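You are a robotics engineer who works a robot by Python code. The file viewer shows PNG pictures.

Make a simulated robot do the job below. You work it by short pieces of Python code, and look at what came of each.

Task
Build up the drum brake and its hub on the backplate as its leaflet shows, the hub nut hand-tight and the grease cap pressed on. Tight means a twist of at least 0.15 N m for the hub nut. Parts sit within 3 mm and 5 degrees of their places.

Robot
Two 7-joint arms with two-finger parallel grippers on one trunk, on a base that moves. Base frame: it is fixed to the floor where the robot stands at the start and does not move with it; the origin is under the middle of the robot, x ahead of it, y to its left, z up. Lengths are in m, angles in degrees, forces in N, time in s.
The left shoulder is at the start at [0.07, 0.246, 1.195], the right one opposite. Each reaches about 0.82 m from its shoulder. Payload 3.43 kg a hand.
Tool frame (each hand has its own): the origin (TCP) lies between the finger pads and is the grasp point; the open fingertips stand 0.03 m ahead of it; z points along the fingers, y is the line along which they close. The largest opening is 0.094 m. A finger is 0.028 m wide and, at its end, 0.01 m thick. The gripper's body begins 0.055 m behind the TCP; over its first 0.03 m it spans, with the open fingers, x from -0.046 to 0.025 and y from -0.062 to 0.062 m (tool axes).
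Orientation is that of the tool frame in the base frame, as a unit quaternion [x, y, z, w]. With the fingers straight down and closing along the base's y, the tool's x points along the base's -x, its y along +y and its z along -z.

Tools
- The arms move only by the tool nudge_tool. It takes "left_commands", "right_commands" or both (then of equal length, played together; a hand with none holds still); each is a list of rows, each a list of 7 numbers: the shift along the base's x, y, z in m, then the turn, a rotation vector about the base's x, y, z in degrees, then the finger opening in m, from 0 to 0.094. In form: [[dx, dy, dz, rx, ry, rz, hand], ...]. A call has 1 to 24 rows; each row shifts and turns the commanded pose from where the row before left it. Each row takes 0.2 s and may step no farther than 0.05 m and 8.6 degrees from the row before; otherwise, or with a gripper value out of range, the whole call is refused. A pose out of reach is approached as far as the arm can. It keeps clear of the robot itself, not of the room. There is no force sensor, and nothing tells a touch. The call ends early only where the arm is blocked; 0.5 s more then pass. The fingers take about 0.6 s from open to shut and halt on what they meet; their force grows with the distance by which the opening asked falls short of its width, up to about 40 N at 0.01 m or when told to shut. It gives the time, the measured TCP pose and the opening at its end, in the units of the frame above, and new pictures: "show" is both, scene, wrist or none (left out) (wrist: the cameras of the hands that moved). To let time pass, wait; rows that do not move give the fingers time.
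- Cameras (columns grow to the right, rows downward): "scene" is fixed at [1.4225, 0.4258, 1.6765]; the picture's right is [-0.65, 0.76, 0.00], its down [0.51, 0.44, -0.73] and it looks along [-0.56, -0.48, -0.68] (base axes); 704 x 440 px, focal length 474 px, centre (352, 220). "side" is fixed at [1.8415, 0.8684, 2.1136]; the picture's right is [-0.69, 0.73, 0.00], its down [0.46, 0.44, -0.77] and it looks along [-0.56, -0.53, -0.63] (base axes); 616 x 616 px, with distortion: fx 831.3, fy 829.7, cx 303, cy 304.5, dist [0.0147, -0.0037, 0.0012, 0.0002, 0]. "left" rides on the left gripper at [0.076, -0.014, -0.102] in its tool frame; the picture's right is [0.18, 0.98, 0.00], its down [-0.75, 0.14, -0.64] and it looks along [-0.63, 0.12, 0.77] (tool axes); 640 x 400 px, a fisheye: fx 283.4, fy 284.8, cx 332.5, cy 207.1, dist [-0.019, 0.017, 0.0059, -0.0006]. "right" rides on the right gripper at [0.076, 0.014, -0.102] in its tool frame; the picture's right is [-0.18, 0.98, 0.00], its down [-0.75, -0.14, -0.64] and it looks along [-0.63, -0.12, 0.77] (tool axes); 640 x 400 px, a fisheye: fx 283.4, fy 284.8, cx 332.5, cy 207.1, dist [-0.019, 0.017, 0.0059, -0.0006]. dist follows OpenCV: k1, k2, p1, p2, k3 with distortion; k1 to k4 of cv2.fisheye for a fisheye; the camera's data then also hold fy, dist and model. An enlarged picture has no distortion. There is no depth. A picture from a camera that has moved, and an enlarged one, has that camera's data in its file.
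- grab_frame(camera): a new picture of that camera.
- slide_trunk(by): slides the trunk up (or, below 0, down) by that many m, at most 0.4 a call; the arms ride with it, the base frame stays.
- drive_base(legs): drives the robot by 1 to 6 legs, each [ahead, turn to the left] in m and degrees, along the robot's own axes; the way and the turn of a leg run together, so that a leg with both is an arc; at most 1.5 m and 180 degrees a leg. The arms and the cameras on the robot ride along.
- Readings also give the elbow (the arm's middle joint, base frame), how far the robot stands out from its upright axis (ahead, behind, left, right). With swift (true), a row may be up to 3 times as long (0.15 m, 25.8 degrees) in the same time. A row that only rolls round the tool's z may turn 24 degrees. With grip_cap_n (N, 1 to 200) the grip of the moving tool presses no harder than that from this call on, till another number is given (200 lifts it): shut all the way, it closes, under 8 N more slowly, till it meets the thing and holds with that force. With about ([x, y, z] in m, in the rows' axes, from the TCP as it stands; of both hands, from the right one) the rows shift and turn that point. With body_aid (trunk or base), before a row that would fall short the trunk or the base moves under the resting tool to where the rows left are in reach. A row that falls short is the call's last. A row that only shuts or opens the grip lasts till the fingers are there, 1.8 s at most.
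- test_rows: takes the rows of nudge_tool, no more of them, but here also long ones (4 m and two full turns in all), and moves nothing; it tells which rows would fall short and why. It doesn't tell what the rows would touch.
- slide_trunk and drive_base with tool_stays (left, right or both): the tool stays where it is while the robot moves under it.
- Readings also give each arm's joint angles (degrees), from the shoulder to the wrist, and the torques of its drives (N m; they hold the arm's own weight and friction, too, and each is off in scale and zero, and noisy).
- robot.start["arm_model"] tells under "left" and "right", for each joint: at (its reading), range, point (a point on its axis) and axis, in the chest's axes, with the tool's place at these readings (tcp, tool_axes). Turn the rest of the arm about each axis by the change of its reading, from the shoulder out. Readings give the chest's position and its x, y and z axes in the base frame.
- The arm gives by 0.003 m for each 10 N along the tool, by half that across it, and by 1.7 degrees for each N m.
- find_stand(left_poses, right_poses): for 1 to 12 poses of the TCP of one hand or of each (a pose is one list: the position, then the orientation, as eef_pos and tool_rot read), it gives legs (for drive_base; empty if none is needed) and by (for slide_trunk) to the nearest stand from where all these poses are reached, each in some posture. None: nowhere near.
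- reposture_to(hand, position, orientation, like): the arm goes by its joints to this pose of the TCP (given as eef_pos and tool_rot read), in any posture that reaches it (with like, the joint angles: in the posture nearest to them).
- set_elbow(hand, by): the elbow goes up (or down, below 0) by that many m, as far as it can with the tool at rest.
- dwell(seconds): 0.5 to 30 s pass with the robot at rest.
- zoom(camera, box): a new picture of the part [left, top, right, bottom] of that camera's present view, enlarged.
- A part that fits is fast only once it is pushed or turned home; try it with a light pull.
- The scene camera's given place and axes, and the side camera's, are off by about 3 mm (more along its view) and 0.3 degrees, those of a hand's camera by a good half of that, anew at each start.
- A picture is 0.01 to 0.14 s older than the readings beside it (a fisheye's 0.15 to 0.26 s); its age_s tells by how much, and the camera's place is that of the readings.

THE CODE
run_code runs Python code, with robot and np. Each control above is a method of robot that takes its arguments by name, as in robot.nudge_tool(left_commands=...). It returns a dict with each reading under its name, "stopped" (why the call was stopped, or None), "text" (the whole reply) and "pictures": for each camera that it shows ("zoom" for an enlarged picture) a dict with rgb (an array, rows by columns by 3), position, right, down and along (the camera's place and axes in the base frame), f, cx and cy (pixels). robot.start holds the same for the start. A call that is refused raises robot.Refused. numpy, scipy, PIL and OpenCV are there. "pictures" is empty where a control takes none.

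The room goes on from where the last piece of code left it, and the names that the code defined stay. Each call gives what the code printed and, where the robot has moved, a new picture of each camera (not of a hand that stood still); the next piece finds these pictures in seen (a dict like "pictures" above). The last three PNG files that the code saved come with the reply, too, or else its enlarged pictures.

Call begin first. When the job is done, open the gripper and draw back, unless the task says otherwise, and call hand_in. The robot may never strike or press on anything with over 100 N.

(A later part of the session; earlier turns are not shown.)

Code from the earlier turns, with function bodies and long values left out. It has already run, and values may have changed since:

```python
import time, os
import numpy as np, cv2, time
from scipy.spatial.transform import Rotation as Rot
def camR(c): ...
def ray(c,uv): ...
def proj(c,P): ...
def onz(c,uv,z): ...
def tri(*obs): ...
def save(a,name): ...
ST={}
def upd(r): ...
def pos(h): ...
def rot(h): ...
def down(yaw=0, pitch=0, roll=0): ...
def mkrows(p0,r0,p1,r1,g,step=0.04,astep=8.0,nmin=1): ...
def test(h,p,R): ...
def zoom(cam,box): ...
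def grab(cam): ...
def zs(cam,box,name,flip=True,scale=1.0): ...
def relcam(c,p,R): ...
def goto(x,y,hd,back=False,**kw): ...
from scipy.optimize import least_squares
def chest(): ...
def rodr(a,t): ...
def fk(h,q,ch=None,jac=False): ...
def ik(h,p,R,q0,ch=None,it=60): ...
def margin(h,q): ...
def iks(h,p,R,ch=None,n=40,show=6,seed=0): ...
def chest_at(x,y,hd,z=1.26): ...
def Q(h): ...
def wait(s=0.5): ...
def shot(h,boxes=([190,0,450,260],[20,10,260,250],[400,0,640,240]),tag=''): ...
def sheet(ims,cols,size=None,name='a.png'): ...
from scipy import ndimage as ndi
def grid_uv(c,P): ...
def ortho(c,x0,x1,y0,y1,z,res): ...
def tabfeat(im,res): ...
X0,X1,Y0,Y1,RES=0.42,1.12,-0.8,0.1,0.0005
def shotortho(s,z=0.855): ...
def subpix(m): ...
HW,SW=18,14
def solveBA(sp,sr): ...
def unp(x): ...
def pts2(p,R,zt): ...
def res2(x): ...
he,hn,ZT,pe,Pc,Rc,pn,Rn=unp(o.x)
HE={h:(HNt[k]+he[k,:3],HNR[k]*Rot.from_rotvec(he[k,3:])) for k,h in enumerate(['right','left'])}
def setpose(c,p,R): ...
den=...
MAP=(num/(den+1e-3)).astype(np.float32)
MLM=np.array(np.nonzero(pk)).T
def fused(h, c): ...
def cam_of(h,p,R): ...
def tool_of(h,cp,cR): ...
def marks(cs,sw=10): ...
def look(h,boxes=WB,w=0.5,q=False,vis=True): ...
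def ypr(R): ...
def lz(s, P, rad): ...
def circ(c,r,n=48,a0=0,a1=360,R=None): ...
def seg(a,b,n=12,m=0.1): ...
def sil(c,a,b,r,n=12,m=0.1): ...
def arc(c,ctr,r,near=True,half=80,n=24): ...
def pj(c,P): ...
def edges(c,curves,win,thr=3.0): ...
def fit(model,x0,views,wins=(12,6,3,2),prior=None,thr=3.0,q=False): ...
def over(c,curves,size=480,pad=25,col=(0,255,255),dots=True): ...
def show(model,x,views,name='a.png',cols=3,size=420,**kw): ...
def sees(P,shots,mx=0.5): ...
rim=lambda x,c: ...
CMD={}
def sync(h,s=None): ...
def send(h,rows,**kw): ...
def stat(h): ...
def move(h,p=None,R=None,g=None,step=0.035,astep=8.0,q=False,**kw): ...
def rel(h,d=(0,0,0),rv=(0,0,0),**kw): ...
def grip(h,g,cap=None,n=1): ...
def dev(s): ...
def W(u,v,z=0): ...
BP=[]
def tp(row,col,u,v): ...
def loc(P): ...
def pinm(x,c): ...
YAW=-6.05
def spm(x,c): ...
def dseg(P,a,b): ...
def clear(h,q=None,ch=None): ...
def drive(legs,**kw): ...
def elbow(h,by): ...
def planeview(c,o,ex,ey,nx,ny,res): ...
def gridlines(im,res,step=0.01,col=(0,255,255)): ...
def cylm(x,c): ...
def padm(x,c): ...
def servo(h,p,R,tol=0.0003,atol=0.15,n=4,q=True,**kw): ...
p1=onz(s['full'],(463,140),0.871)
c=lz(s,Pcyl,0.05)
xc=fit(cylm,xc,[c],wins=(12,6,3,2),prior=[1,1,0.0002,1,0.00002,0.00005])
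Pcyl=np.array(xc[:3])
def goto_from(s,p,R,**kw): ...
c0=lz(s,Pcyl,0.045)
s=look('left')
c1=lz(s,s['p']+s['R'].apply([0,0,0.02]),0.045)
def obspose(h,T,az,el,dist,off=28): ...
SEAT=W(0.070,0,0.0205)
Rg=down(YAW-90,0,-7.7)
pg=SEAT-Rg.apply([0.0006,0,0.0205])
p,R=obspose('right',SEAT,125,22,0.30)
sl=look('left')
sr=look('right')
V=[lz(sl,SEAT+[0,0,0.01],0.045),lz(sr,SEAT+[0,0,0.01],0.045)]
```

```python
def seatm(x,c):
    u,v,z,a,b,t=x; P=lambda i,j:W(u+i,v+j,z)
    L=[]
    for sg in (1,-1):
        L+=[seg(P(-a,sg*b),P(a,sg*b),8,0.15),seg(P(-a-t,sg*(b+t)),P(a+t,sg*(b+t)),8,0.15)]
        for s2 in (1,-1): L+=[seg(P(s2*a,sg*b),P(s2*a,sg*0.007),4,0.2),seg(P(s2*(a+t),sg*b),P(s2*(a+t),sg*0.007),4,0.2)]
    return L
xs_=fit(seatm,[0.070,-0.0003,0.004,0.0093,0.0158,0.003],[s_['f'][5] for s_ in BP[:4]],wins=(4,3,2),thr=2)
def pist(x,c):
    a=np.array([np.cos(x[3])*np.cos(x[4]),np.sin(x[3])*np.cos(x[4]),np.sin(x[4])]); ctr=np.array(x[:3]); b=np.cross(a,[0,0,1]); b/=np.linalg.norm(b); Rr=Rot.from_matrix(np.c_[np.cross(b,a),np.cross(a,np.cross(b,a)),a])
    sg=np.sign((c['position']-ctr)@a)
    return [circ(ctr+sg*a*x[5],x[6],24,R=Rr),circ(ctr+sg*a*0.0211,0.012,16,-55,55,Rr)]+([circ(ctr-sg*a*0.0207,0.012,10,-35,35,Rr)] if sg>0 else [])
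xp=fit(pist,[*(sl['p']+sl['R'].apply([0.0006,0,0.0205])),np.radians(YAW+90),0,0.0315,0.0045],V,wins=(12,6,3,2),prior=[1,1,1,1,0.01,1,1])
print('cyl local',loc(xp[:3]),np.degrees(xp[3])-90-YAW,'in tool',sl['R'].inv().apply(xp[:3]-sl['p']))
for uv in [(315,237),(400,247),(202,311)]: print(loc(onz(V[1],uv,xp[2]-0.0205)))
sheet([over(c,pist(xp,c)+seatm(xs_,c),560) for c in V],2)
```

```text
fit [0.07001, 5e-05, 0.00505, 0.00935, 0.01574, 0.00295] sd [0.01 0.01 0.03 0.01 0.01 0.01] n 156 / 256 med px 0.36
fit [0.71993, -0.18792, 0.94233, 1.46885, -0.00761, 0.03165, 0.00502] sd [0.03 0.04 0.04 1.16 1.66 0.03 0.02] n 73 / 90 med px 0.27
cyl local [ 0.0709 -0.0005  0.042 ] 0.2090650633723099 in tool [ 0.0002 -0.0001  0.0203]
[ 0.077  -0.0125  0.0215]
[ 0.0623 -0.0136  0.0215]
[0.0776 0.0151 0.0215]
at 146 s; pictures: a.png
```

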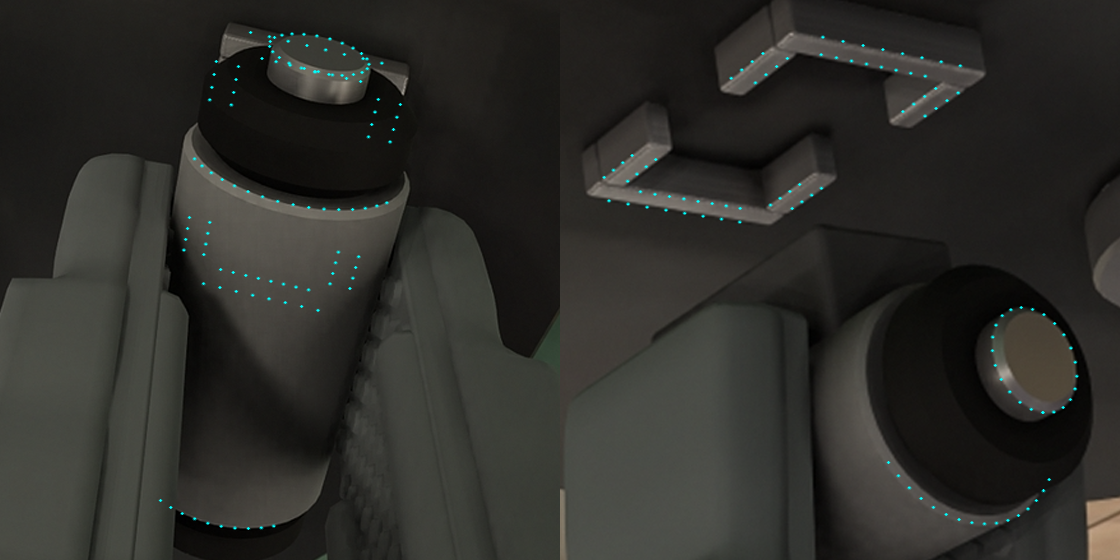

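```python
Rz=lambda a:Rot.from_euler('z',a,degrees=True)
inh=sl['R'].inv().apply(xp[:3]-sl['p'])
def part(s): return s['p']+s['R'].apply(inh)
rel('left',W(0.070,0,0.028)-part(sl),step=0.005)
sl=look('left'); e=W(0.070,0,0.028)-part(sl); print('err',e*1000)
assert np.abs(e[:2]).max()<0.0011
rel('left',W(0.070,0,0.0197)-part(sl),step=0.003)
sl=look('left'); print(loc(part(sl))); sr=look('right')
V=[lz(sl,SEAT,0.045),lz(sr,SEAT-[0,0,0.01],0.04)]
xp=fit(pist,[*part(sl),*xp[3:]],V,wins=(8,6,3,2),prior=[1,1,1,1,0.01,0.0001,0.0001]); print(loc(xp[:3]))
sheet(V,2,(500,500))
```

```text
left pos [ 0.7211 -0.1888  0.9472] ypr [-96.1   -0.09  -7.48] err [ 0.2 -1.1  0.1] g 0.023 q [ 96   9  61  82 -49 -79  -3] el [0.63 0.09 1.28]
look left n 16 tcp [ 0.7213 -0.1893  0.948 ] ypr [-96.13   0.01  -7.56] corr [ 0.32 -0.64  0.54] sd [0.15 0.18 0.1 ] res 0.37 g 0.023
err [0.429  1.4224 0.4651]
Traceback (most recent call last):
  File "code34", line 7, in <module>
    assert np.abs(e[:2]).max()<0.0011
           ^^^^^^^^^^^^^^^^^^^^^^^^^^
AssertionError
at 147 s; pictures: scene, left, side, 416_zoom.png, 417_zoom.png, 418_zoom.png
```

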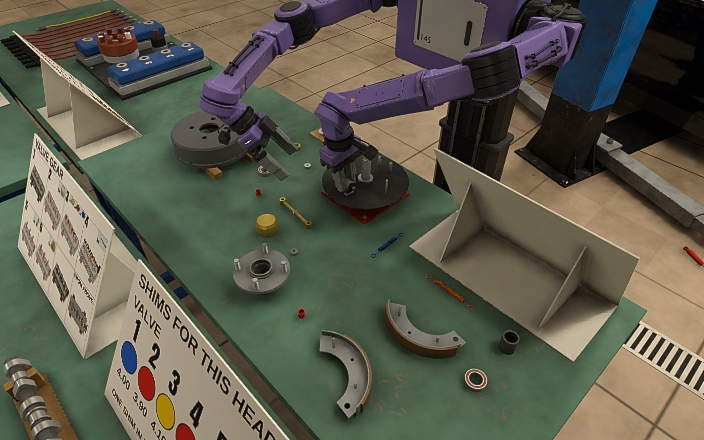

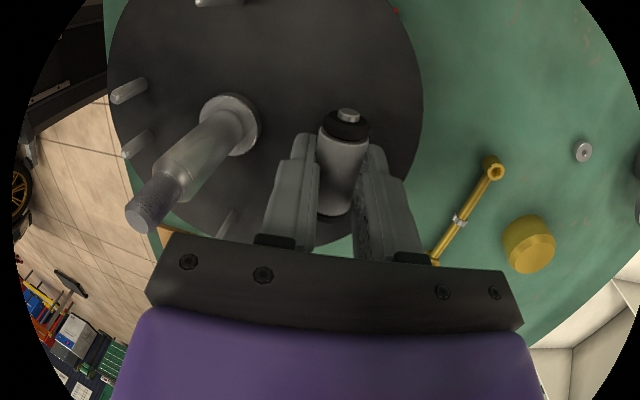

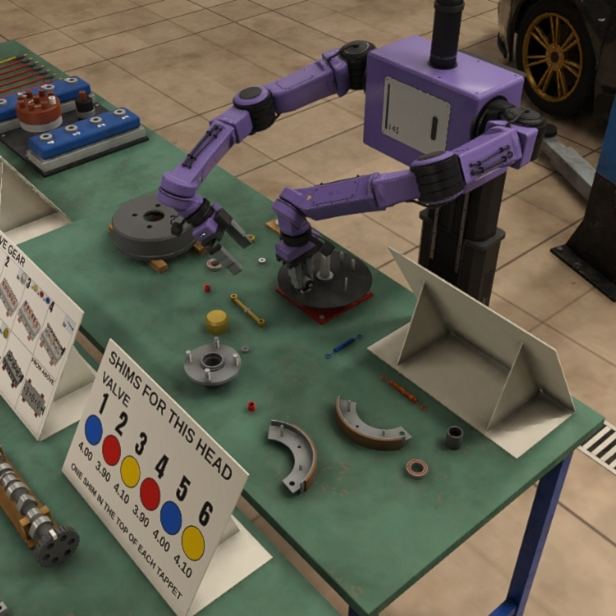

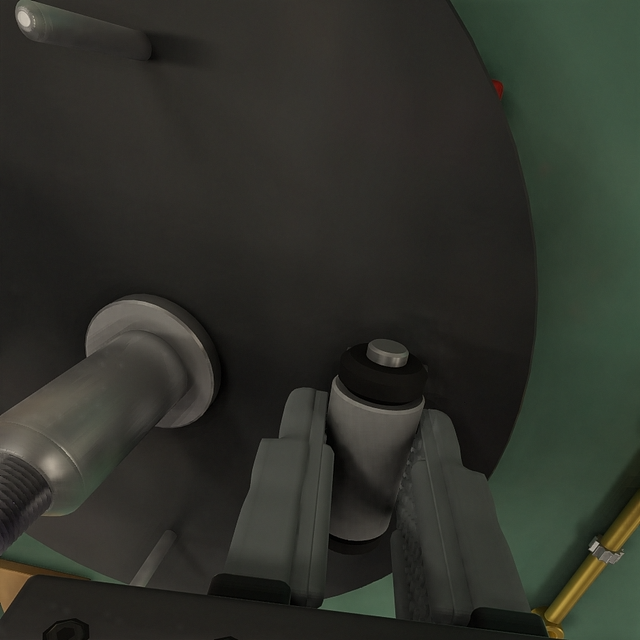

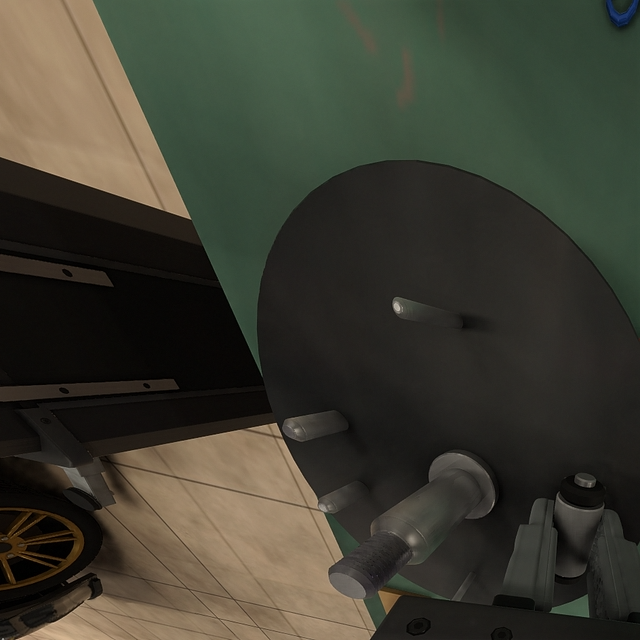

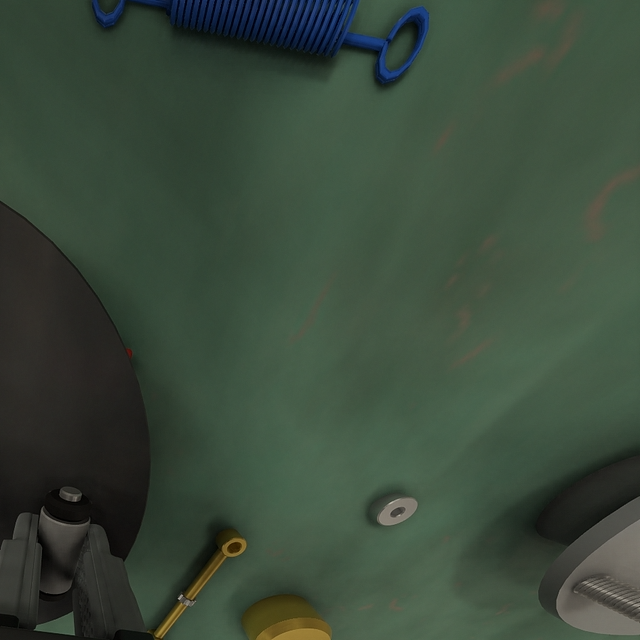

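```python
_look=look
def look(h,**kw):
    if not os.path.exists('a.png') or time.time()-os.path.getmtime('a.png')>0: save(np.zeros((2,2,3)),'a.png')
    return _look(h,**kw)
for i in range(4):
    e=W(0.070,0,0.029)-part(sl); print('err',(e*1000).round(2))
    if np.abs(e[:2]).max()<0.0003: break
    t0=ST['clock']; rel('left',e,q=True); s2=look('left',q=True); print('  moved',((s2['p']-sl['p'])*1000).round(2),'dt',ST['clock']-t0,Q('left')); sl=s2
print('err',((W(0.070,0,0.029)-part(sl))*1000).round(2))
wait(2); s2=look('left',q=True); print('  drift',((s2['p']-sl['p'])*1000).round(2)); sl=s2
```

```text
err [0.43 1.42 1.47]
  moved [1.18 2.14 1.28] dt 1.1000000000000227 [ 96.4   8.9  61.4  81.6 -48.6 -79.2  -3.3]
err [-0.74 -0.71  0.18]
  moved [-1.56 -0.04  1.49] dt 1.0 [ 96.7   9.   61.4  82.1 -48.6 -79.2  -3.1]
err [ 0.82 -0.66 -1.31]
  moved [-0.16 -0.82 -1.95] dt 1.0999999999999943 [ 96.5   8.8  61.3  81.9 -48.7 -79.   -3.2]
err [0.96 0.16 0.65]
  moved [1.05 0.36 0.17] dt 1.0 [ 96.5   8.8  61.3  81.7 -48.6 -79.1  -3.3]
err [-0.09 -0.22  0.48]
  drift [0.   0.1  0.01]
at 154 s; pictures: scene, side
```

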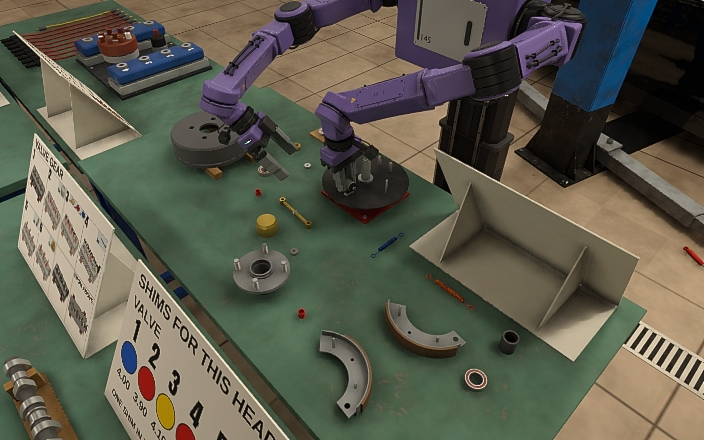

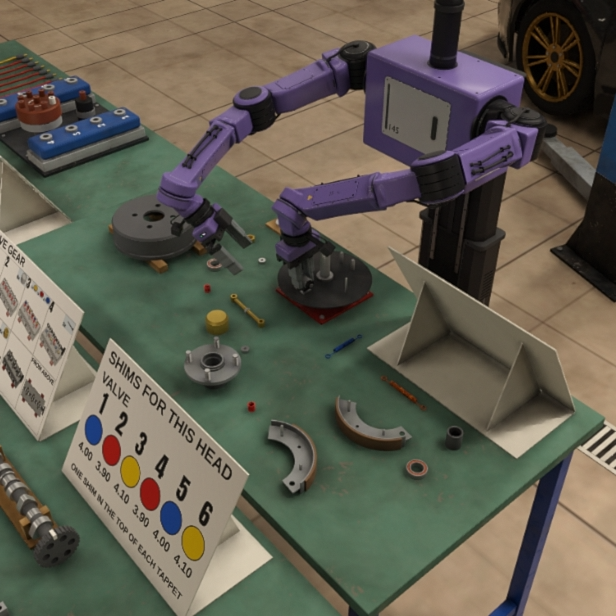

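```python
def trunk(by):
    r=upd(robot.slide_trunk(by=float(by)))
    for h in CMD: CMD[h]=(CMD[h][0]+[0,0,by],CMD[h][1])
    if r['stopped']: print('trunk stopped',r['stopped'])
    return r
trunk(-0.005); s2=look('left',q=True); print('  moved',((s2['p']-sl['p'])*1000).round(2),loc(part(s2))); sl=s2
if np.abs((W(0.070,0,0.029)-part(sl))[:2]).max()<0.001:
    trunk(W(0,0,0.0198)[2]-part(sl)[2]); s2=look('left',q=True); print('  moved',((s2['p']-sl['p'])*1000).round(2),loc(part(s2))); sl=s2
sr=look('right')
V=[lz(sl,SEAT,0.045),lz(sr,SEAT-[0,0,0.01],0.04)]
xp=fit(pist,[*part(sl),*xp[3:]],V,wins=(8,6,3,2),prior=[1,1,1,1,0.01,0.0001,0.0001]); print(loc(xp[:3]))
sheet(V,2,(500,500))
```

```text
moved [ 0.01  0.19 -4.99] [0.07   0.0005 0.0235]
  moved [ 0.24  0.01 -3.2 ] [0.0703 0.0005 0.0204]
look right n 33 tcp [ 0.8179 -0.3075  0.9983] ypr [124.86  40.12   0.12] corr [ 0.79 -0.13 -0.36] sd [0.12 0.07 0.08] res 0.26 g 0.0938
fit [0.71933, -0.18683, 0.9207, 1.45977, -0.00865, 0.03159, 0.00506] sd [0.03 0.04 0.04 1.32 1.68 0.03 0.02] n 66 / 90 med px 0.31
[0.0702 0.0005 0.0204]
at 157 s; pictures: scene, right, left, side, a.png
```

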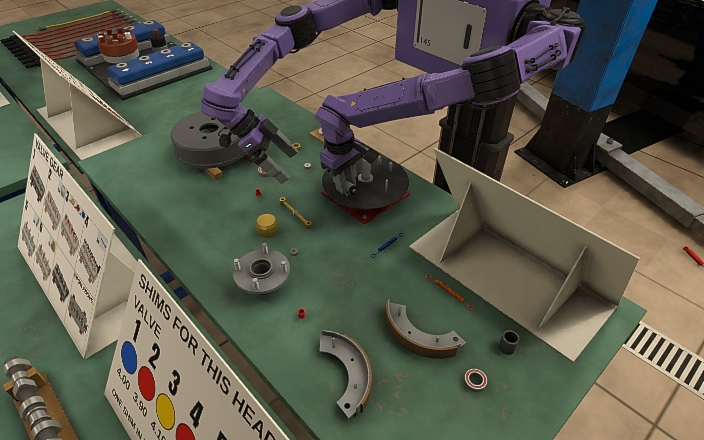

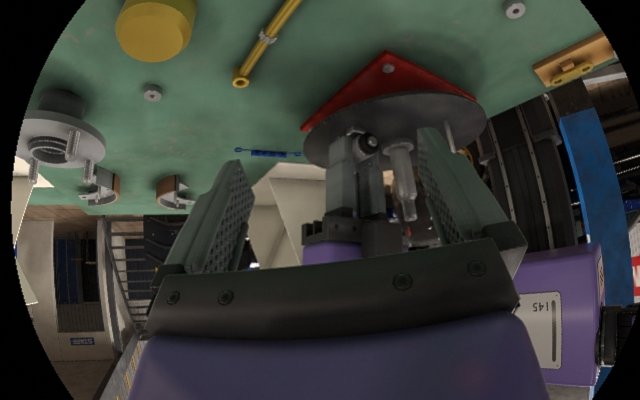

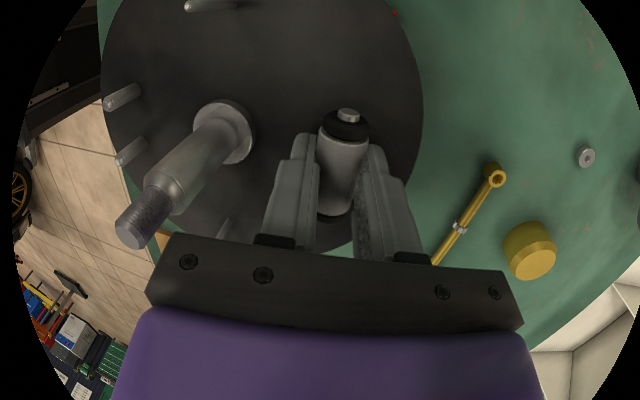

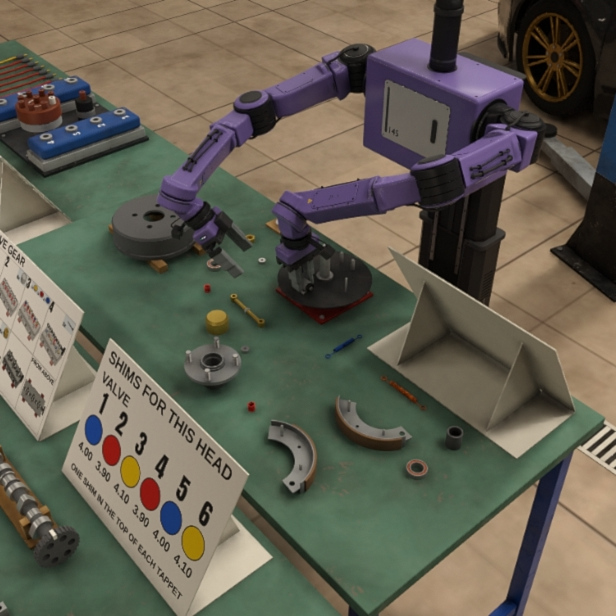

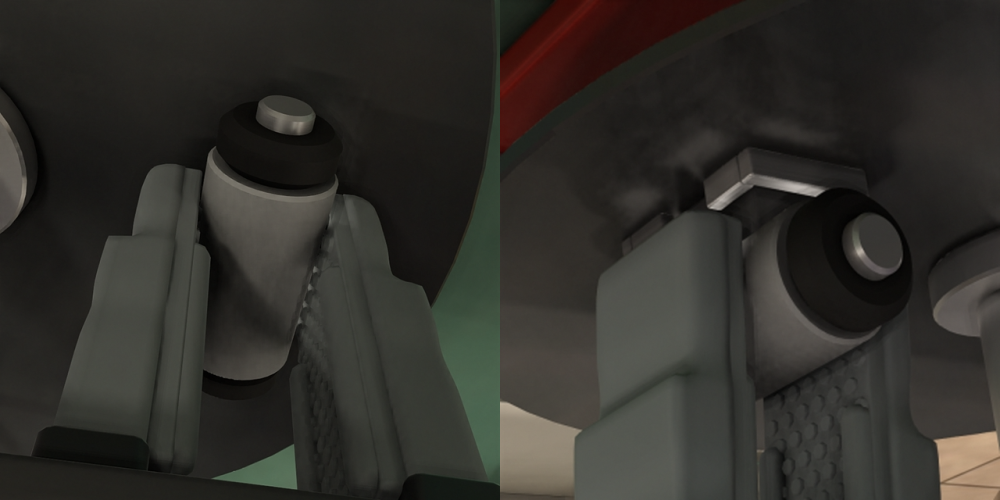

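```python
trunk(-0.002); s2=look('left',q=True); print(loc(part(s2)))
trunk(0.0018)
grip('left',0.038)
trunk(0.008); rel('left',[0,0,0.07],step=0.015)
sl=look('left'); sr=look('right')
V=[lz(sl,SEAT,0.045),lz(sr,SEAT-[0,0,0.005],0.04)]
xp=fit(pist,xp,V,wins=(8,6,3,2),prior=[1,1,1,1,0.01,0.0001,0.0001]); print(loc(xp[:3]),np.degrees(xp[3])-90-YAW)
sheet(V,2,(500,500)); print(ST['trunk travel left (down, up)'])
```

```text
[0.0703 0.0005 0.0203]
left grip 0.0379
left pos [ 0.7202 -0.1859  1.0191] ypr [-96.1   -0.09  -7.48] err [-2.1  1.5  2. ] g 0.0379 q [105  11  64  86 -41 -86  -1] el [0.63 0.11 1.32]
look left n 32 tcp [ 0.7209 -0.1871  1.0192] ypr [-96.12  -0.02  -7.6 ] corr [ 0.63 -1.4   0.06] sd [0.1  0.12 0.06] res 0.28 g 0.0379
look right n 35 tcp [ 0.8174 -0.3081  1.0043] ypr [124.86  40.1    0.13] corr [ 0.49 -0.31  0.29] sd [0.12 0.07 0.09] res 0.32 g 0.0938
fit [0.71986, -0.18727, 0.92078, 1.47344, -0.01696, 0.03203, 0.00498] sd [0.04 0.04 0.04 1.15 2.05 0.02 0.02] n 82 / 90 med px 0.33
[0.0708 0.0002 0.0205] 0.47209571886756674
[-0.84, 0.0]
at 163 s; pictures: scene, right, left, side, a.png
```

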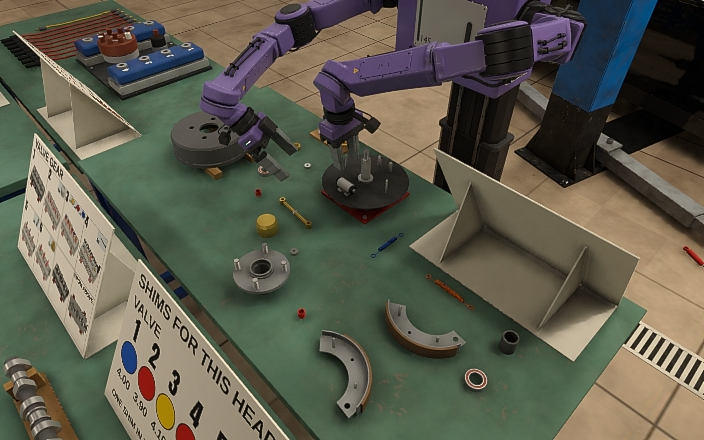

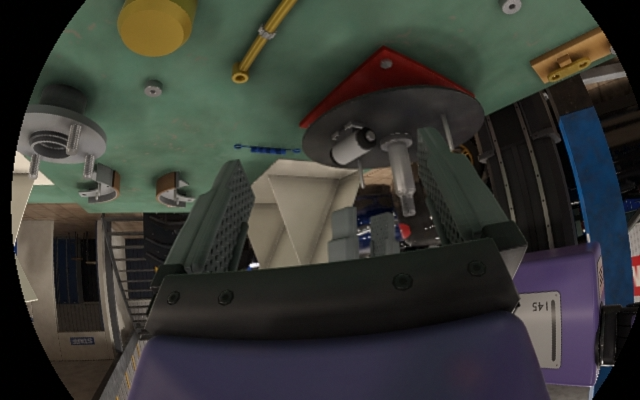

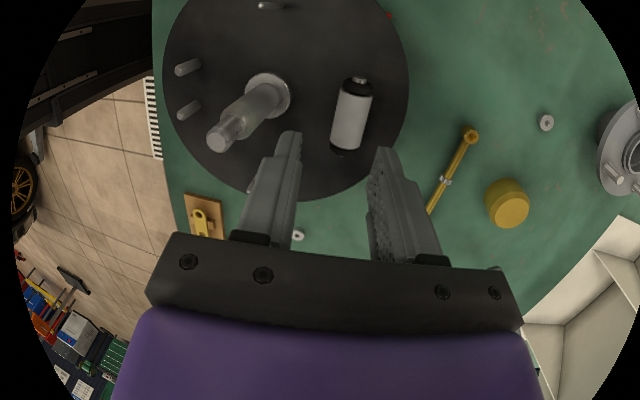

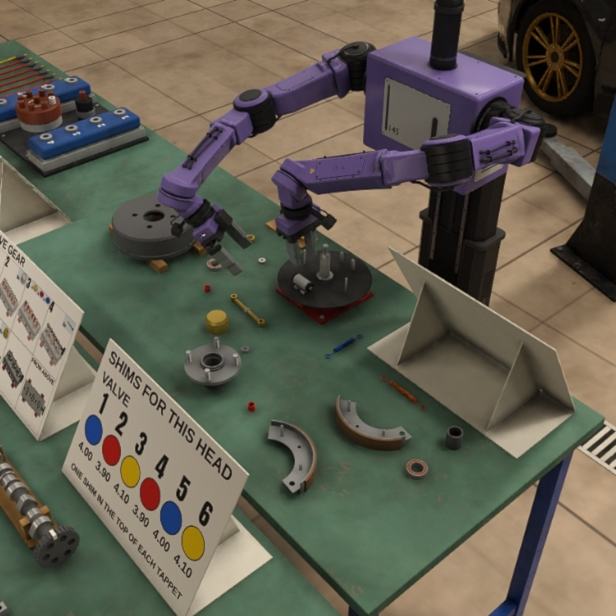

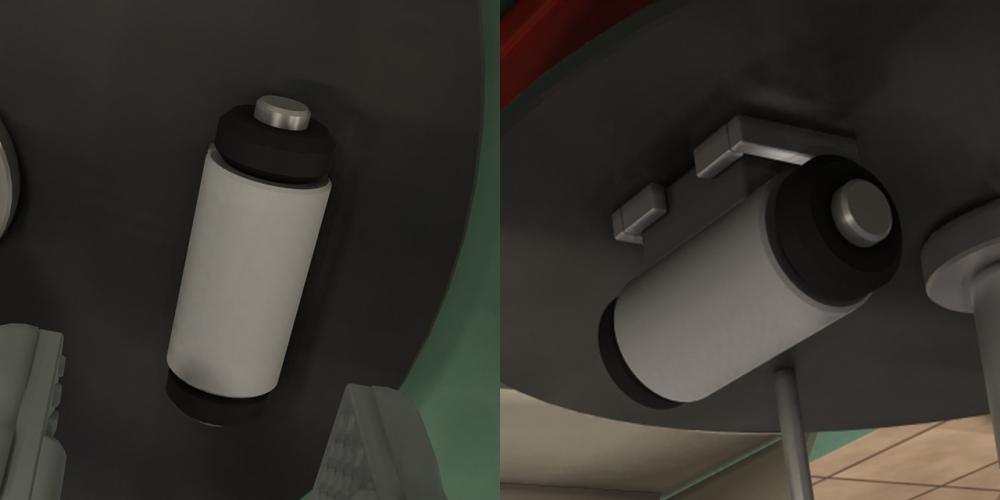

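```python
move('right',[0.78,-0.40,1.12],down(110,20)); move('right',[0.66,-0.48,1.15],down(80,0))
move('left',[0.74,-0.17,1.16],down(-80,0)); move('left',[0.72,-0.08,1.2],down(-40,0))
drive([[0.08,0],[0,-20]]); stat('left'); print(clear('left'))
move('left',[0.92,-0.02,1.15],down(-70,0)); print(clear('left'))
move('left',[0.93,0.12,1.08],down(-90,0)); print(clear('left'))
s=look('left'); SB=[s]; c=lz(s,[0.90,0.17,0.87],0.11); save(c,'a.png')
```

```text
right pos [ 0.7783 -0.4015  1.1217] ypr [110.19  20.36   0.02] err [-1.7 -1.5  1.7] g 0.0938 q [  93   48   92   83  -33 -111  -43] el [ 0.5  -0.61  1.27]
right pos [ 0.6565 -0.4819  1.1549] ypr [80.18  0.25 -0.06] err [-3.5 -1.9  4.9] g 0.0938 q [ 110   73   83  117  -38 -121    1] el [ 0.38 -0.67  1.29]
left pos [ 0.7355 -0.169   1.1632] ypr [-80.34  -0.     0.  ] err [-4.5  1.   3.2] g 0.0379 q [123  16  66  90 -30 -94  17] el [0.59 0.13 1.4 ]
left pos [ 0.7188 -0.0785  1.2022] ypr [-39.99   0.11   0.04] err [-1.2  1.5  2.2] g 0.0379 q [140  28  54 103 -22 -91  48] el [0.53 0.2  1.45]
drive None [0.3327, -0.1463, -24.4] chest [0.3289, -0.1475, 1.2602]
left pos [ 0.7906 -0.2469  1.2024] ypr [-59.59  -0.06   0.1 ] err [-0.2 -1.8  0.1] g 0.0379 q [139  29  55 103 -23 -92  48] el [0.72 0.07 1.45]
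[0.239 0.321 0.287]
left pos [ 0.9186 -0.0197  1.1477] ypr [-70.21  -0.19  -0.13] err [-1.4  0.3 -2.3] g 0.0379 q [ 140   65   43  103  -39 -104   16] el [0.7  0.23 1.35]
[0.219 0.237 0.233]
left pos [0.9301 0.118  1.0801] ypr [-89.84  -0.     0.  ] err [ 0.1 -2.   0.1] g 0.0379 q [ 142   89   39  102  -53 -110  -17] el [0.65 0.3  1.26]
[0.168 0.151 0.228]
look left n 16 tcp [0.9328 0.1198 1.0807] ypr [-89.83   0.15  -0.06] corr [2.23 0.37 1.16] sd [0.32 0.31 0.32] res 0.41 g 0.0379
at 178 s; pictures: scene, right, left, side, a.png
```

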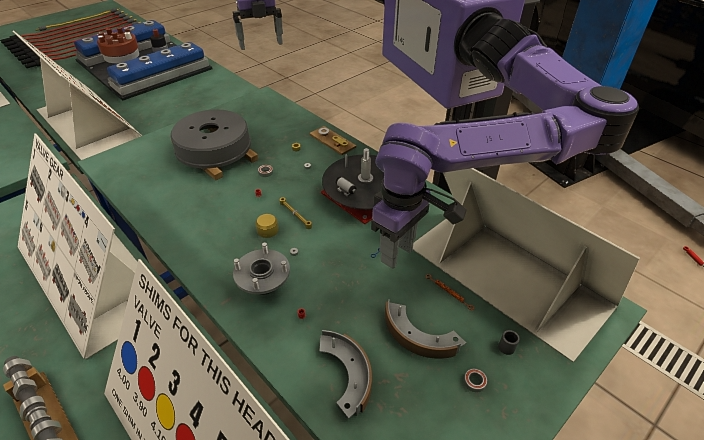

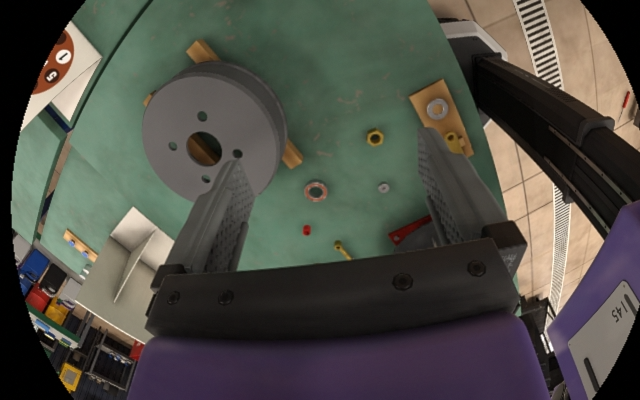

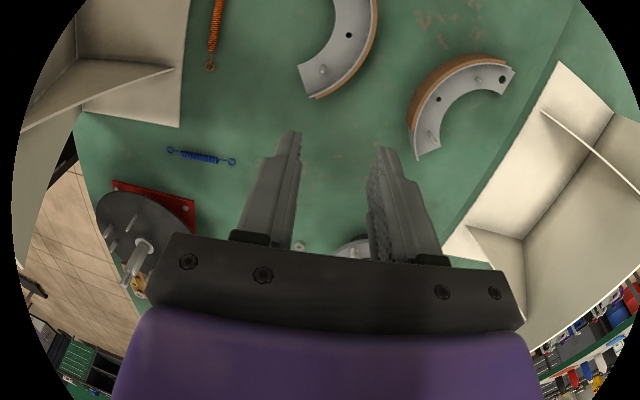

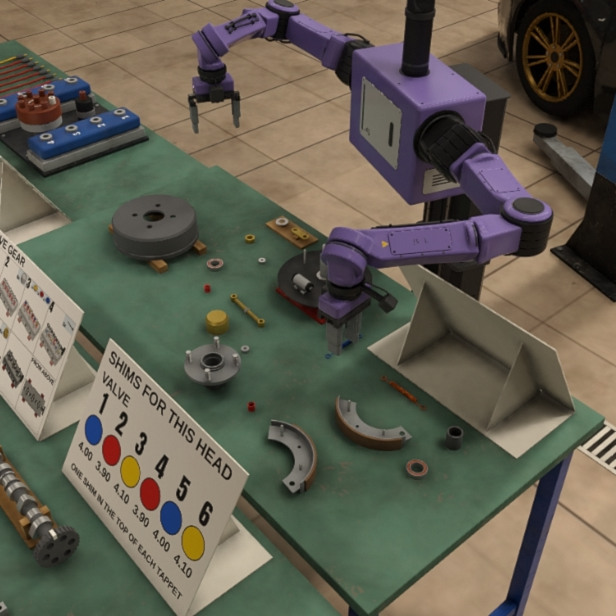

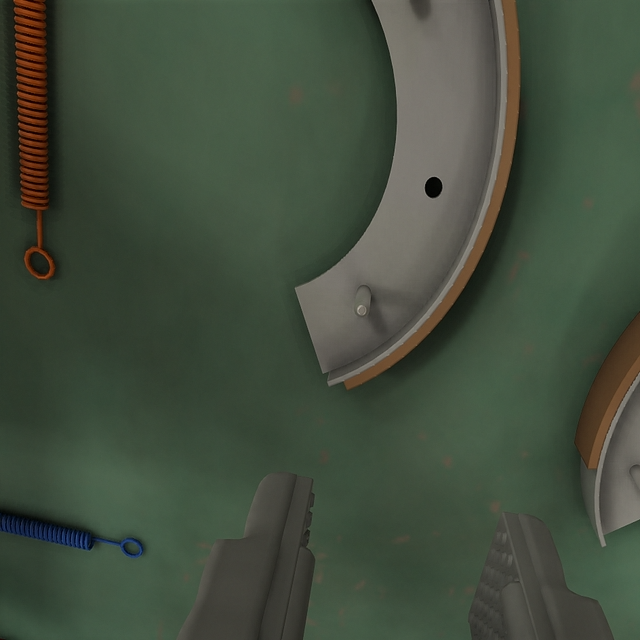

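```python
PB=np.array([0.90,0.17,0.87]); PA=np.array([1.08,0.11,0.87])
plan=[([0.92,0.21,1.06],-90,0),([0.95,0.16,1.03],-130,0),([0.99,0.18,1.05],-170,0),([1.0,0.10,1.04],-90,0),([1.02,0.12,1.04],-40,5),([0.92,0.17,1.04],-20,0),([0.93,0.22,1.06],30,0),([0.95,0.10,1.04],-60,0)]
for p,y,pt in plan:
    move('left',p,down(y,pt),g=0.094); cl=clear('left'); print(cl)
    s=look('left'); s['B']=lz(s,PB,0.11); s['A']=lz(s,PA,0.11); SB.append(s)
    if cl[:2].min()<0.11: print('elbow low'); elbow('left',0.05)
sheet([s['full'] for s in SB],3,(426,266))
```

```text
left pos [0.9188 0.2092 1.0605] ypr [-90.     0.08   0.08] err [-1.2 -0.8  0.5] g 0.0935 q [ 141  104   46   99  -58 -121  -26] el [0.6  0.32 1.21]
[0.154 0.106 0.206]
look left n 14 tcp [0.9201 0.2104 1.0608] ypr [-89.94   0.07  -0.01] corr [ 0.94  1.13 -0.05] sd [0.4  0.34 0.43] res 0.22 g 0.0935
elbow low
left pos [0.9193 0.2091 1.0603] ypr [-89.84  -0.     0.  ] err [-0.2 -0.  -0.5] g 0.0935 q [  93   99   86   98  -56 -108  -32] el [0.6  0.32 1.26]
left pos [0.9511 0.1597 1.0284] ypr [-130.31   -0.3    -0.11] err [ 1.1 -0.3 -1.6] g 0.0935 q [  93   89   80   94  -60 -100  -70] el [0.65 0.3  1.26]
[0.16  0.132 0.244]
look left n 13 tcp [0.9523 0.1616 1.0294] ypr [-130.19   -0.15   -0.05] corr [1.87 0.43 0.49] sd [0.34 0.28 0.44] res 0.39 g 0.0935
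left pos [0.9908 0.1797 1.0499] ypr [-170.36   -0.09    0.24] err [ 0.8 -0.3 -0.1] g 0.0935 q [  95   83   81   81  -56 -104 -115] el [0.67 0.28 1.26]
[0.151 0.14  0.281]
look left n 10 tcp [0.9931 0.1813 1.0501] ypr [-170.23   -0.15    0.41] corr [1.88 1.48 0.31] sd [0.41 0.37 0.44] res 0.51 g 0.0935
left pos [1.0009 0.0982 1.0378] ypr [-90.32  -0.08  -0.08] err [ 0.9 -1.8 -2.2] g 0.0935 q [  96   74   78   83  -56 -102  -26] el [0.71 0.25 1.26]
[0.145 0.142 0.301]
look left n 12 tcp [1.0032 0.0995 1.0397] ypr [-90.27  -0.03  -0.1 ] corr [2.46 0.8  0.79] sd [0.25 0.29 0.33] res 0.45 g 0.0935
left pos [1.0219 0.1185 1.0395] ypr [-40.15   4.74   0.39] err [ 1.9 -1.5 -0.5] g 0.0935 q [100  75  73  79 -57 -94  15] el [0.7  0.25 1.26]
[0.149 0.146 0.313]
look left n 22 tcp [1.024  0.1196 1.0395] ypr [-40.17   4.8    0.25] corr [2.22 0.2  0.57] sd [0.26 0.2  0.27] res 0.34 g 0.0935
left pos [0.9199 0.1688 1.0407] ypr [-20.39   0.07   0.25] err [-0.1 -1.2  0.7] g 0.0935 q [ 106   96   71  102  -59 -106   44] el [0.61 0.31 1.24]
[0.167 0.124 0.212]
look left n 18 tcp [0.9212 0.17   1.0406] ypr [-20.42  -0.19   0.26] corr [2.   1.22 0.04] sd [0.31 0.21 0.34] res 0.25 g 0.0935
left pos [0.9314 0.2188 1.0603] ypr [29.91 -0.25 -0.05] err [ 1.4 -1.2  0.3] g 0.0935 q [ 106   98   74   94  -56 -111   88] el [0.61 0.32 1.25]
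[0.17  0.129 0.218]
look left n 13 tcp [0.9332 0.2196 1.0606] ypr [29.91 -0.11 -0.06] corr [2.23 0.2  0.87] sd [0.36 0.33 0.36] res 0.28 g 0.0935
left pos [0.9536 0.0991 1.0394] ypr [-60.    -0.36  -0.07] err [ 3.6 -0.9 -0.6] g 0.0935 q [ 106   83   69   96  -57 -103   10] el [0.67 0.28 1.26]
[0.15  0.138 0.253]
look left n 21 tcp [0.955  0.0993 1.0398] ypr [-59.97  -0.27   0.01] corr [1.83 0.41 0.24] sd [0.25 0.25 0.25] res 0.32 g 0.0935
at 199 s; pictures: scene, left, side, a.png
```

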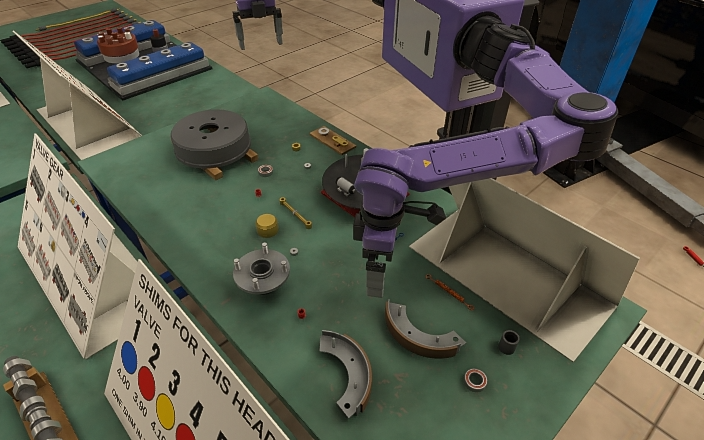

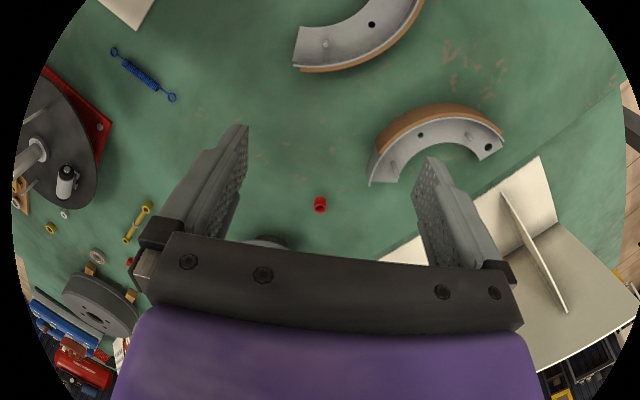

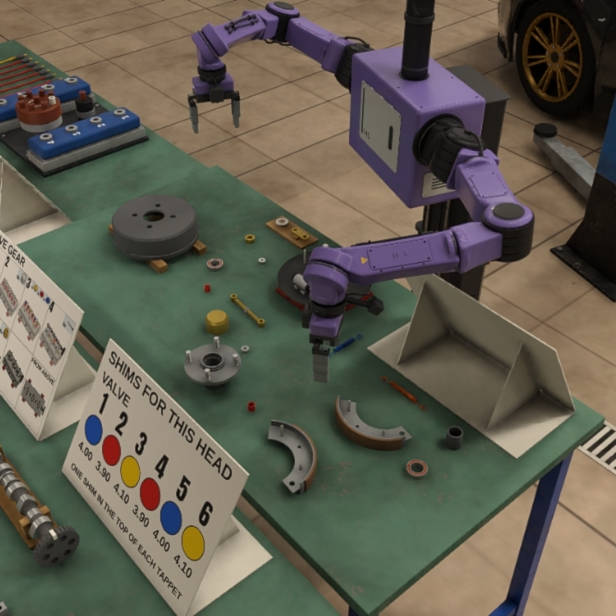

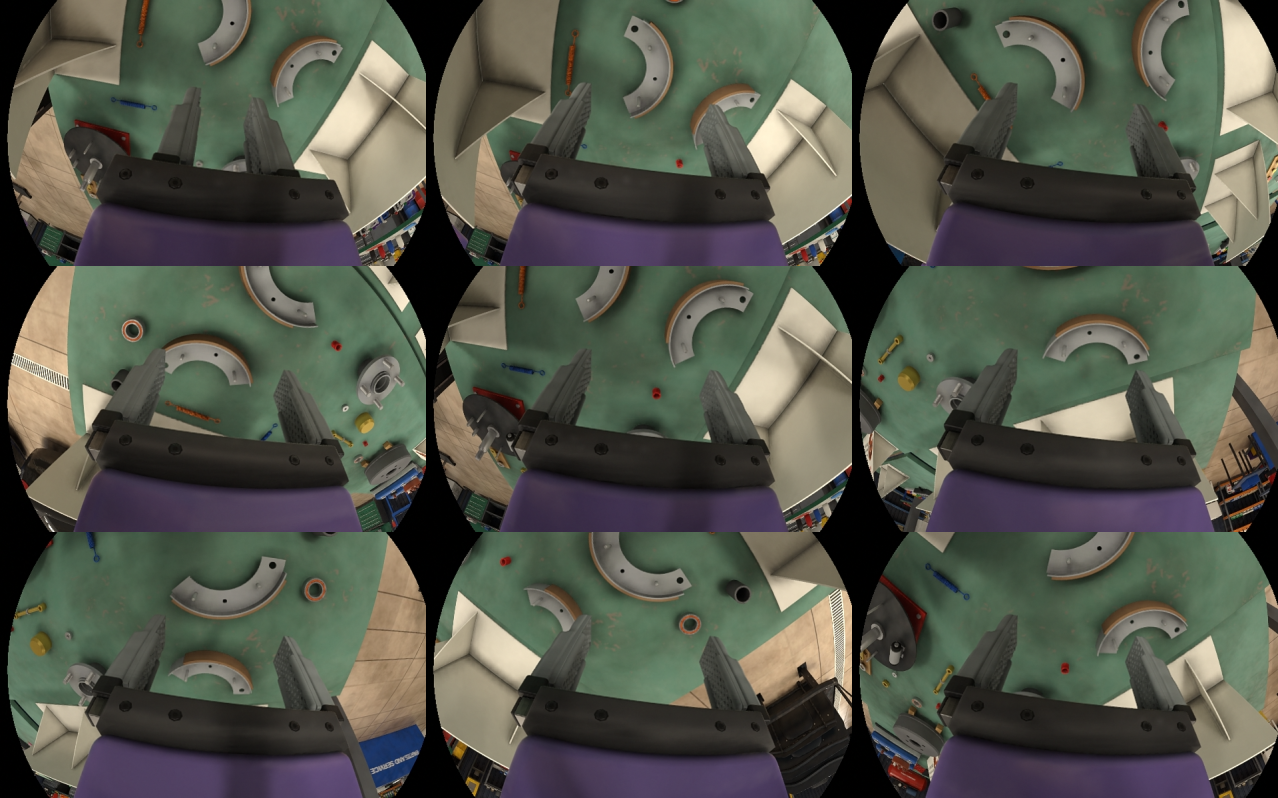

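```python
nX1,nY1=1.25,0.5
di=int(round((nX1-X1)/RES)); dj=int(round((nY1-Y1)/RES))
NUM=np.pad(MAP*den,((di,0),(dj,0))).astype(np.float32); DEN=np.pad(den,((di,0),(dj,0))).astype(np.float32); MLM=MLM+[di,dj]; X1,Y1=nX1,nY1
MAP=NUM/(DEN+1e-3); MOK=DEN>0.15
xs=X1-np.arange(MAP.shape[0])*RES; ys=Y1-np.arange(MAP.shape[1])*RES; XX,YY=np.meshgrid(xs,ys,indexing='ij')
def shotfeat(s):
    out=np.zeros(MAP.shape+(3,),np.uint8); vv=np.zeros(MAP.shape,bool)
    i0,j0=int((X1-s['cp'][0])/RES),int((Y1-s['cp'][1])/RES); sl_=(slice(max(0,i0-700),i0+700),slice(max(0,j0-700),j0+700))
    P=np.stack([XX[sl_],YY[sl_],np.full_like(XX[sl_],ZT)],-1)
    for c in s['z'][:3]:
        uv=grid_uv(c,P); o=cv2.remap(c['rgb'],uv[...,0],uv[...,1],cv2.INTER_LINEAR)
        v=cv2.erode((o.max(2)>0).astype(np.uint8),np.ones((3,3),np.uint8))>0
        out[sl_][v&~vv[sl_]]=o[v&~vv[sl_]]; vv[sl_]|=v
    f=np.zeros(MAP.shape,np.float32); m=np.zeros(MAP.shape,bool); f[sl_],m[sl_]=tabfeat(out[sl_],RES); return f,m
def repose(s,cp,cR):
    s['cp']=cp; s['cR']=cR; s['p'],s['R']=tool_of(s['h'],cp,cR)
    for c in s['z']+[s['full']]: c.update(setpose(c,cp,cR))
def extend(shots):
    global NUM,DEN,MAP,MOK,MLM
    FE=[shotfeat(s) for s in shots]; cands=[]
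    for k,(f,m) in enumerate(FE):
        g=cv2.GaussianBlur(f,(0,0),1.5); e=cv2.cornerMinEigenVal(g,21)*(cv2.erode(m.astype(np.uint8),np.ones((2*HW+1,2*HW+1),np.uint8),borderValue=0)>0)
        pk=(e==ndi.maximum_filter(e,31))&(e>0)&(ndi.maximum_filter(g,15)>0.08)
        for i,j in zip(*np.nonzero(pk)):
            d=np.linalg.norm([xs[i],ys[j],ZT]-shots[k]['cp'])
            if d<0.42: cands.append((e[i,j]/d**4,k,i,j))
    cands.sort(reverse=True); LM=[]
    for c in cands:
        if all(np.hypot(c[2]-l[2],c[3]-l[3])>28 for l in LM): LM.append(c)
    OB=[]; a=HW+8
    for n,(sc,k,i,j) in enumerate(LM):
        if i<a or j<a or i+a>=MAP.shape[0] or j+a>=MAP.shape[1]: continue
        T=FE[k][0][i-HW:i+HW+1,j-HW:j+HW+1]; ob=[]
        for k2,(f,m) in enumerate(FE):
            if m[i-HW:i+HW+1,j-HW:j+HW+1].mean()<0.93: continue
            t=subpix(cv2.matchTemplate(f[i-a:i+a+1,j-a:j+a+1],T,cv2.TM_CCOEFF_NORMED))
            if t and t[2]>0.72:
                P=np.array([X1-(i+t[0]-8)*RES,Y1-(j+t[1]-8)*RES,ZT]); d=shots[k2]['cR'].inv().apply(P-shots[k2]['cp']); ob.append((n,k2,d/np.linalg.norm(d)))
        if len(ob)>=2: OB+=ob
    ids=sorted(set(o[0] for o in OB)); li=np.array([ids.index(o[0]) for o in OB]); ki=np.array([o[1] for o in OB]); D=np.array([o[2] for o in OB])
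    FO=[(k,P,d) for k,s in enumerate(shots) for P,d in marks(s['z'][:3])]; fk_=np.array([o[0] for o in FO]); FP=np.array([o[1] for o in FO]); FD=np.array([o[2] for o in FO])
    P0=np.array([s['cp'] for s in shots]); R0_=Rot.concatenate([s['cR'] for s in shots]); n=len(shots)
    rb=lambda e:np.sign(e)*np.sqrt(2*np.log1p(e**2/2))
    def res(x):
        x=x.reshape(n,6); p=P0+x[:,:3]; R=Rot.from_rotvec(x[:,3:])*R0_
        d=R[ki].apply(D); t=(ZT-p[ki,2])/d[:,2]; P=p[ki]+d*t[:,None]; w=1/t**2
        M=np.array([np.bincount(li,P[:,a]*w**2)/np.bincount(li,w**2) for a in range(2)]).T
        e=((P[:,:2]-M[li])*w[:,None]*0.1/0.00015).ravel()
        v=FP-p[fk_]; v/=np.linalg.norm(v,axis=1)[:,None]; e2=np.cross(R[fk_].apply(FD),v).ravel()/0.0005
        return np.r_[rb(e),rb(e2),(x[:,:3]/0.0007).ravel(),(x[:,3:]/np.radians(0.06)).ravel()]
    o=least_squares(res,np.zeros(6*n),x_scale=1e-3); x=o.x.reshape(n,6); print(len(ids),len(OB),len(FO),'med',np.median(np.abs(o.fun[:2*len(OB)]))); print((x[:,:3]*1000).round(2).tolist())
    for k,s in enumerate(shots): repose(s,P0[k]+x[k,:3],Rot.from_rotvec(x[k,3:])*R0_[k])
    old=DEN>0.5
    for s in shots:
        f,m=shotfeat(s); cp=s['cp']; d2=(XX-cp[0])**2+(YY-cp[1])**2+(cp[2]-ZT)**2
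        w=(cv2.GaussianBlur(cv2.erode(m.astype(np.uint8),np.ones((7,7),np.uint8)).astype(np.float32),(0,0),2)*m*((cp[2]-ZT)/d2**1.5/10)**2).astype(np.float32)
        NUM+=f*w; DEN+=w
    MAP=NUM/(DEN+1e-3); MOK=DEN>0.15
    g=cv2.GaussianBlur(MAP,(0,0),1.5); e=cv2.cornerMinEigenVal(g,21)*(cv2.erode(MOK.astype(np.uint8),np.ones((2*HW+1,2*HW+1),np.uint8),borderValue=0)>0)
    pk=(e==ndi.maximum_filter(e,25))&(e>0)&(ndi.maximum_filter(g,15)>0.05); MLM=np.array(np.nonzero(pk)).T; print('landmarks',len(MLM))
extend(SB)
sheet([ortho(SB[2]['B'],0.82,0.98,0.06,0.28,0.868,0.0004),ortho(SB[6]['B'],0.82,0.98,0.06,0.28,0.868,0.0004),ortho(SB[4]['A'],1.0,1.16,0.0,0.22,0.868,0.0004)[:400,:551],ortho(SB[5]['A'],1.0,1.16,0.0,0.22,0.868,0.0004)[:400,:551]][:2],2,None,'a.png')
sheet([ortho(SB[4]['A'],1.0,1.16,0.0,0.22,0.868,0.0004),ortho(SB[5]['A'],1.0,1.16,0.0,0.22,0.868,0.0004)],2,None,'b.png')
```

```text
67 423 137 med 0.23945388216745045
[[0.13, -0.09, 0.19], [0.16, -0.12, 0.14], [0.05, -0.0, 0.26], [0.31, -0.06, 0.11], [-0.03, -0.03, 0.11], [0.03, 0.08, -0.19], [0.01, 0.14, -0.17], [0.03, 0.34, 0.3], [-0.12, -0.03, -0.03]]
landmarks 173
at 199 s; pictures: a.png, b.png
```

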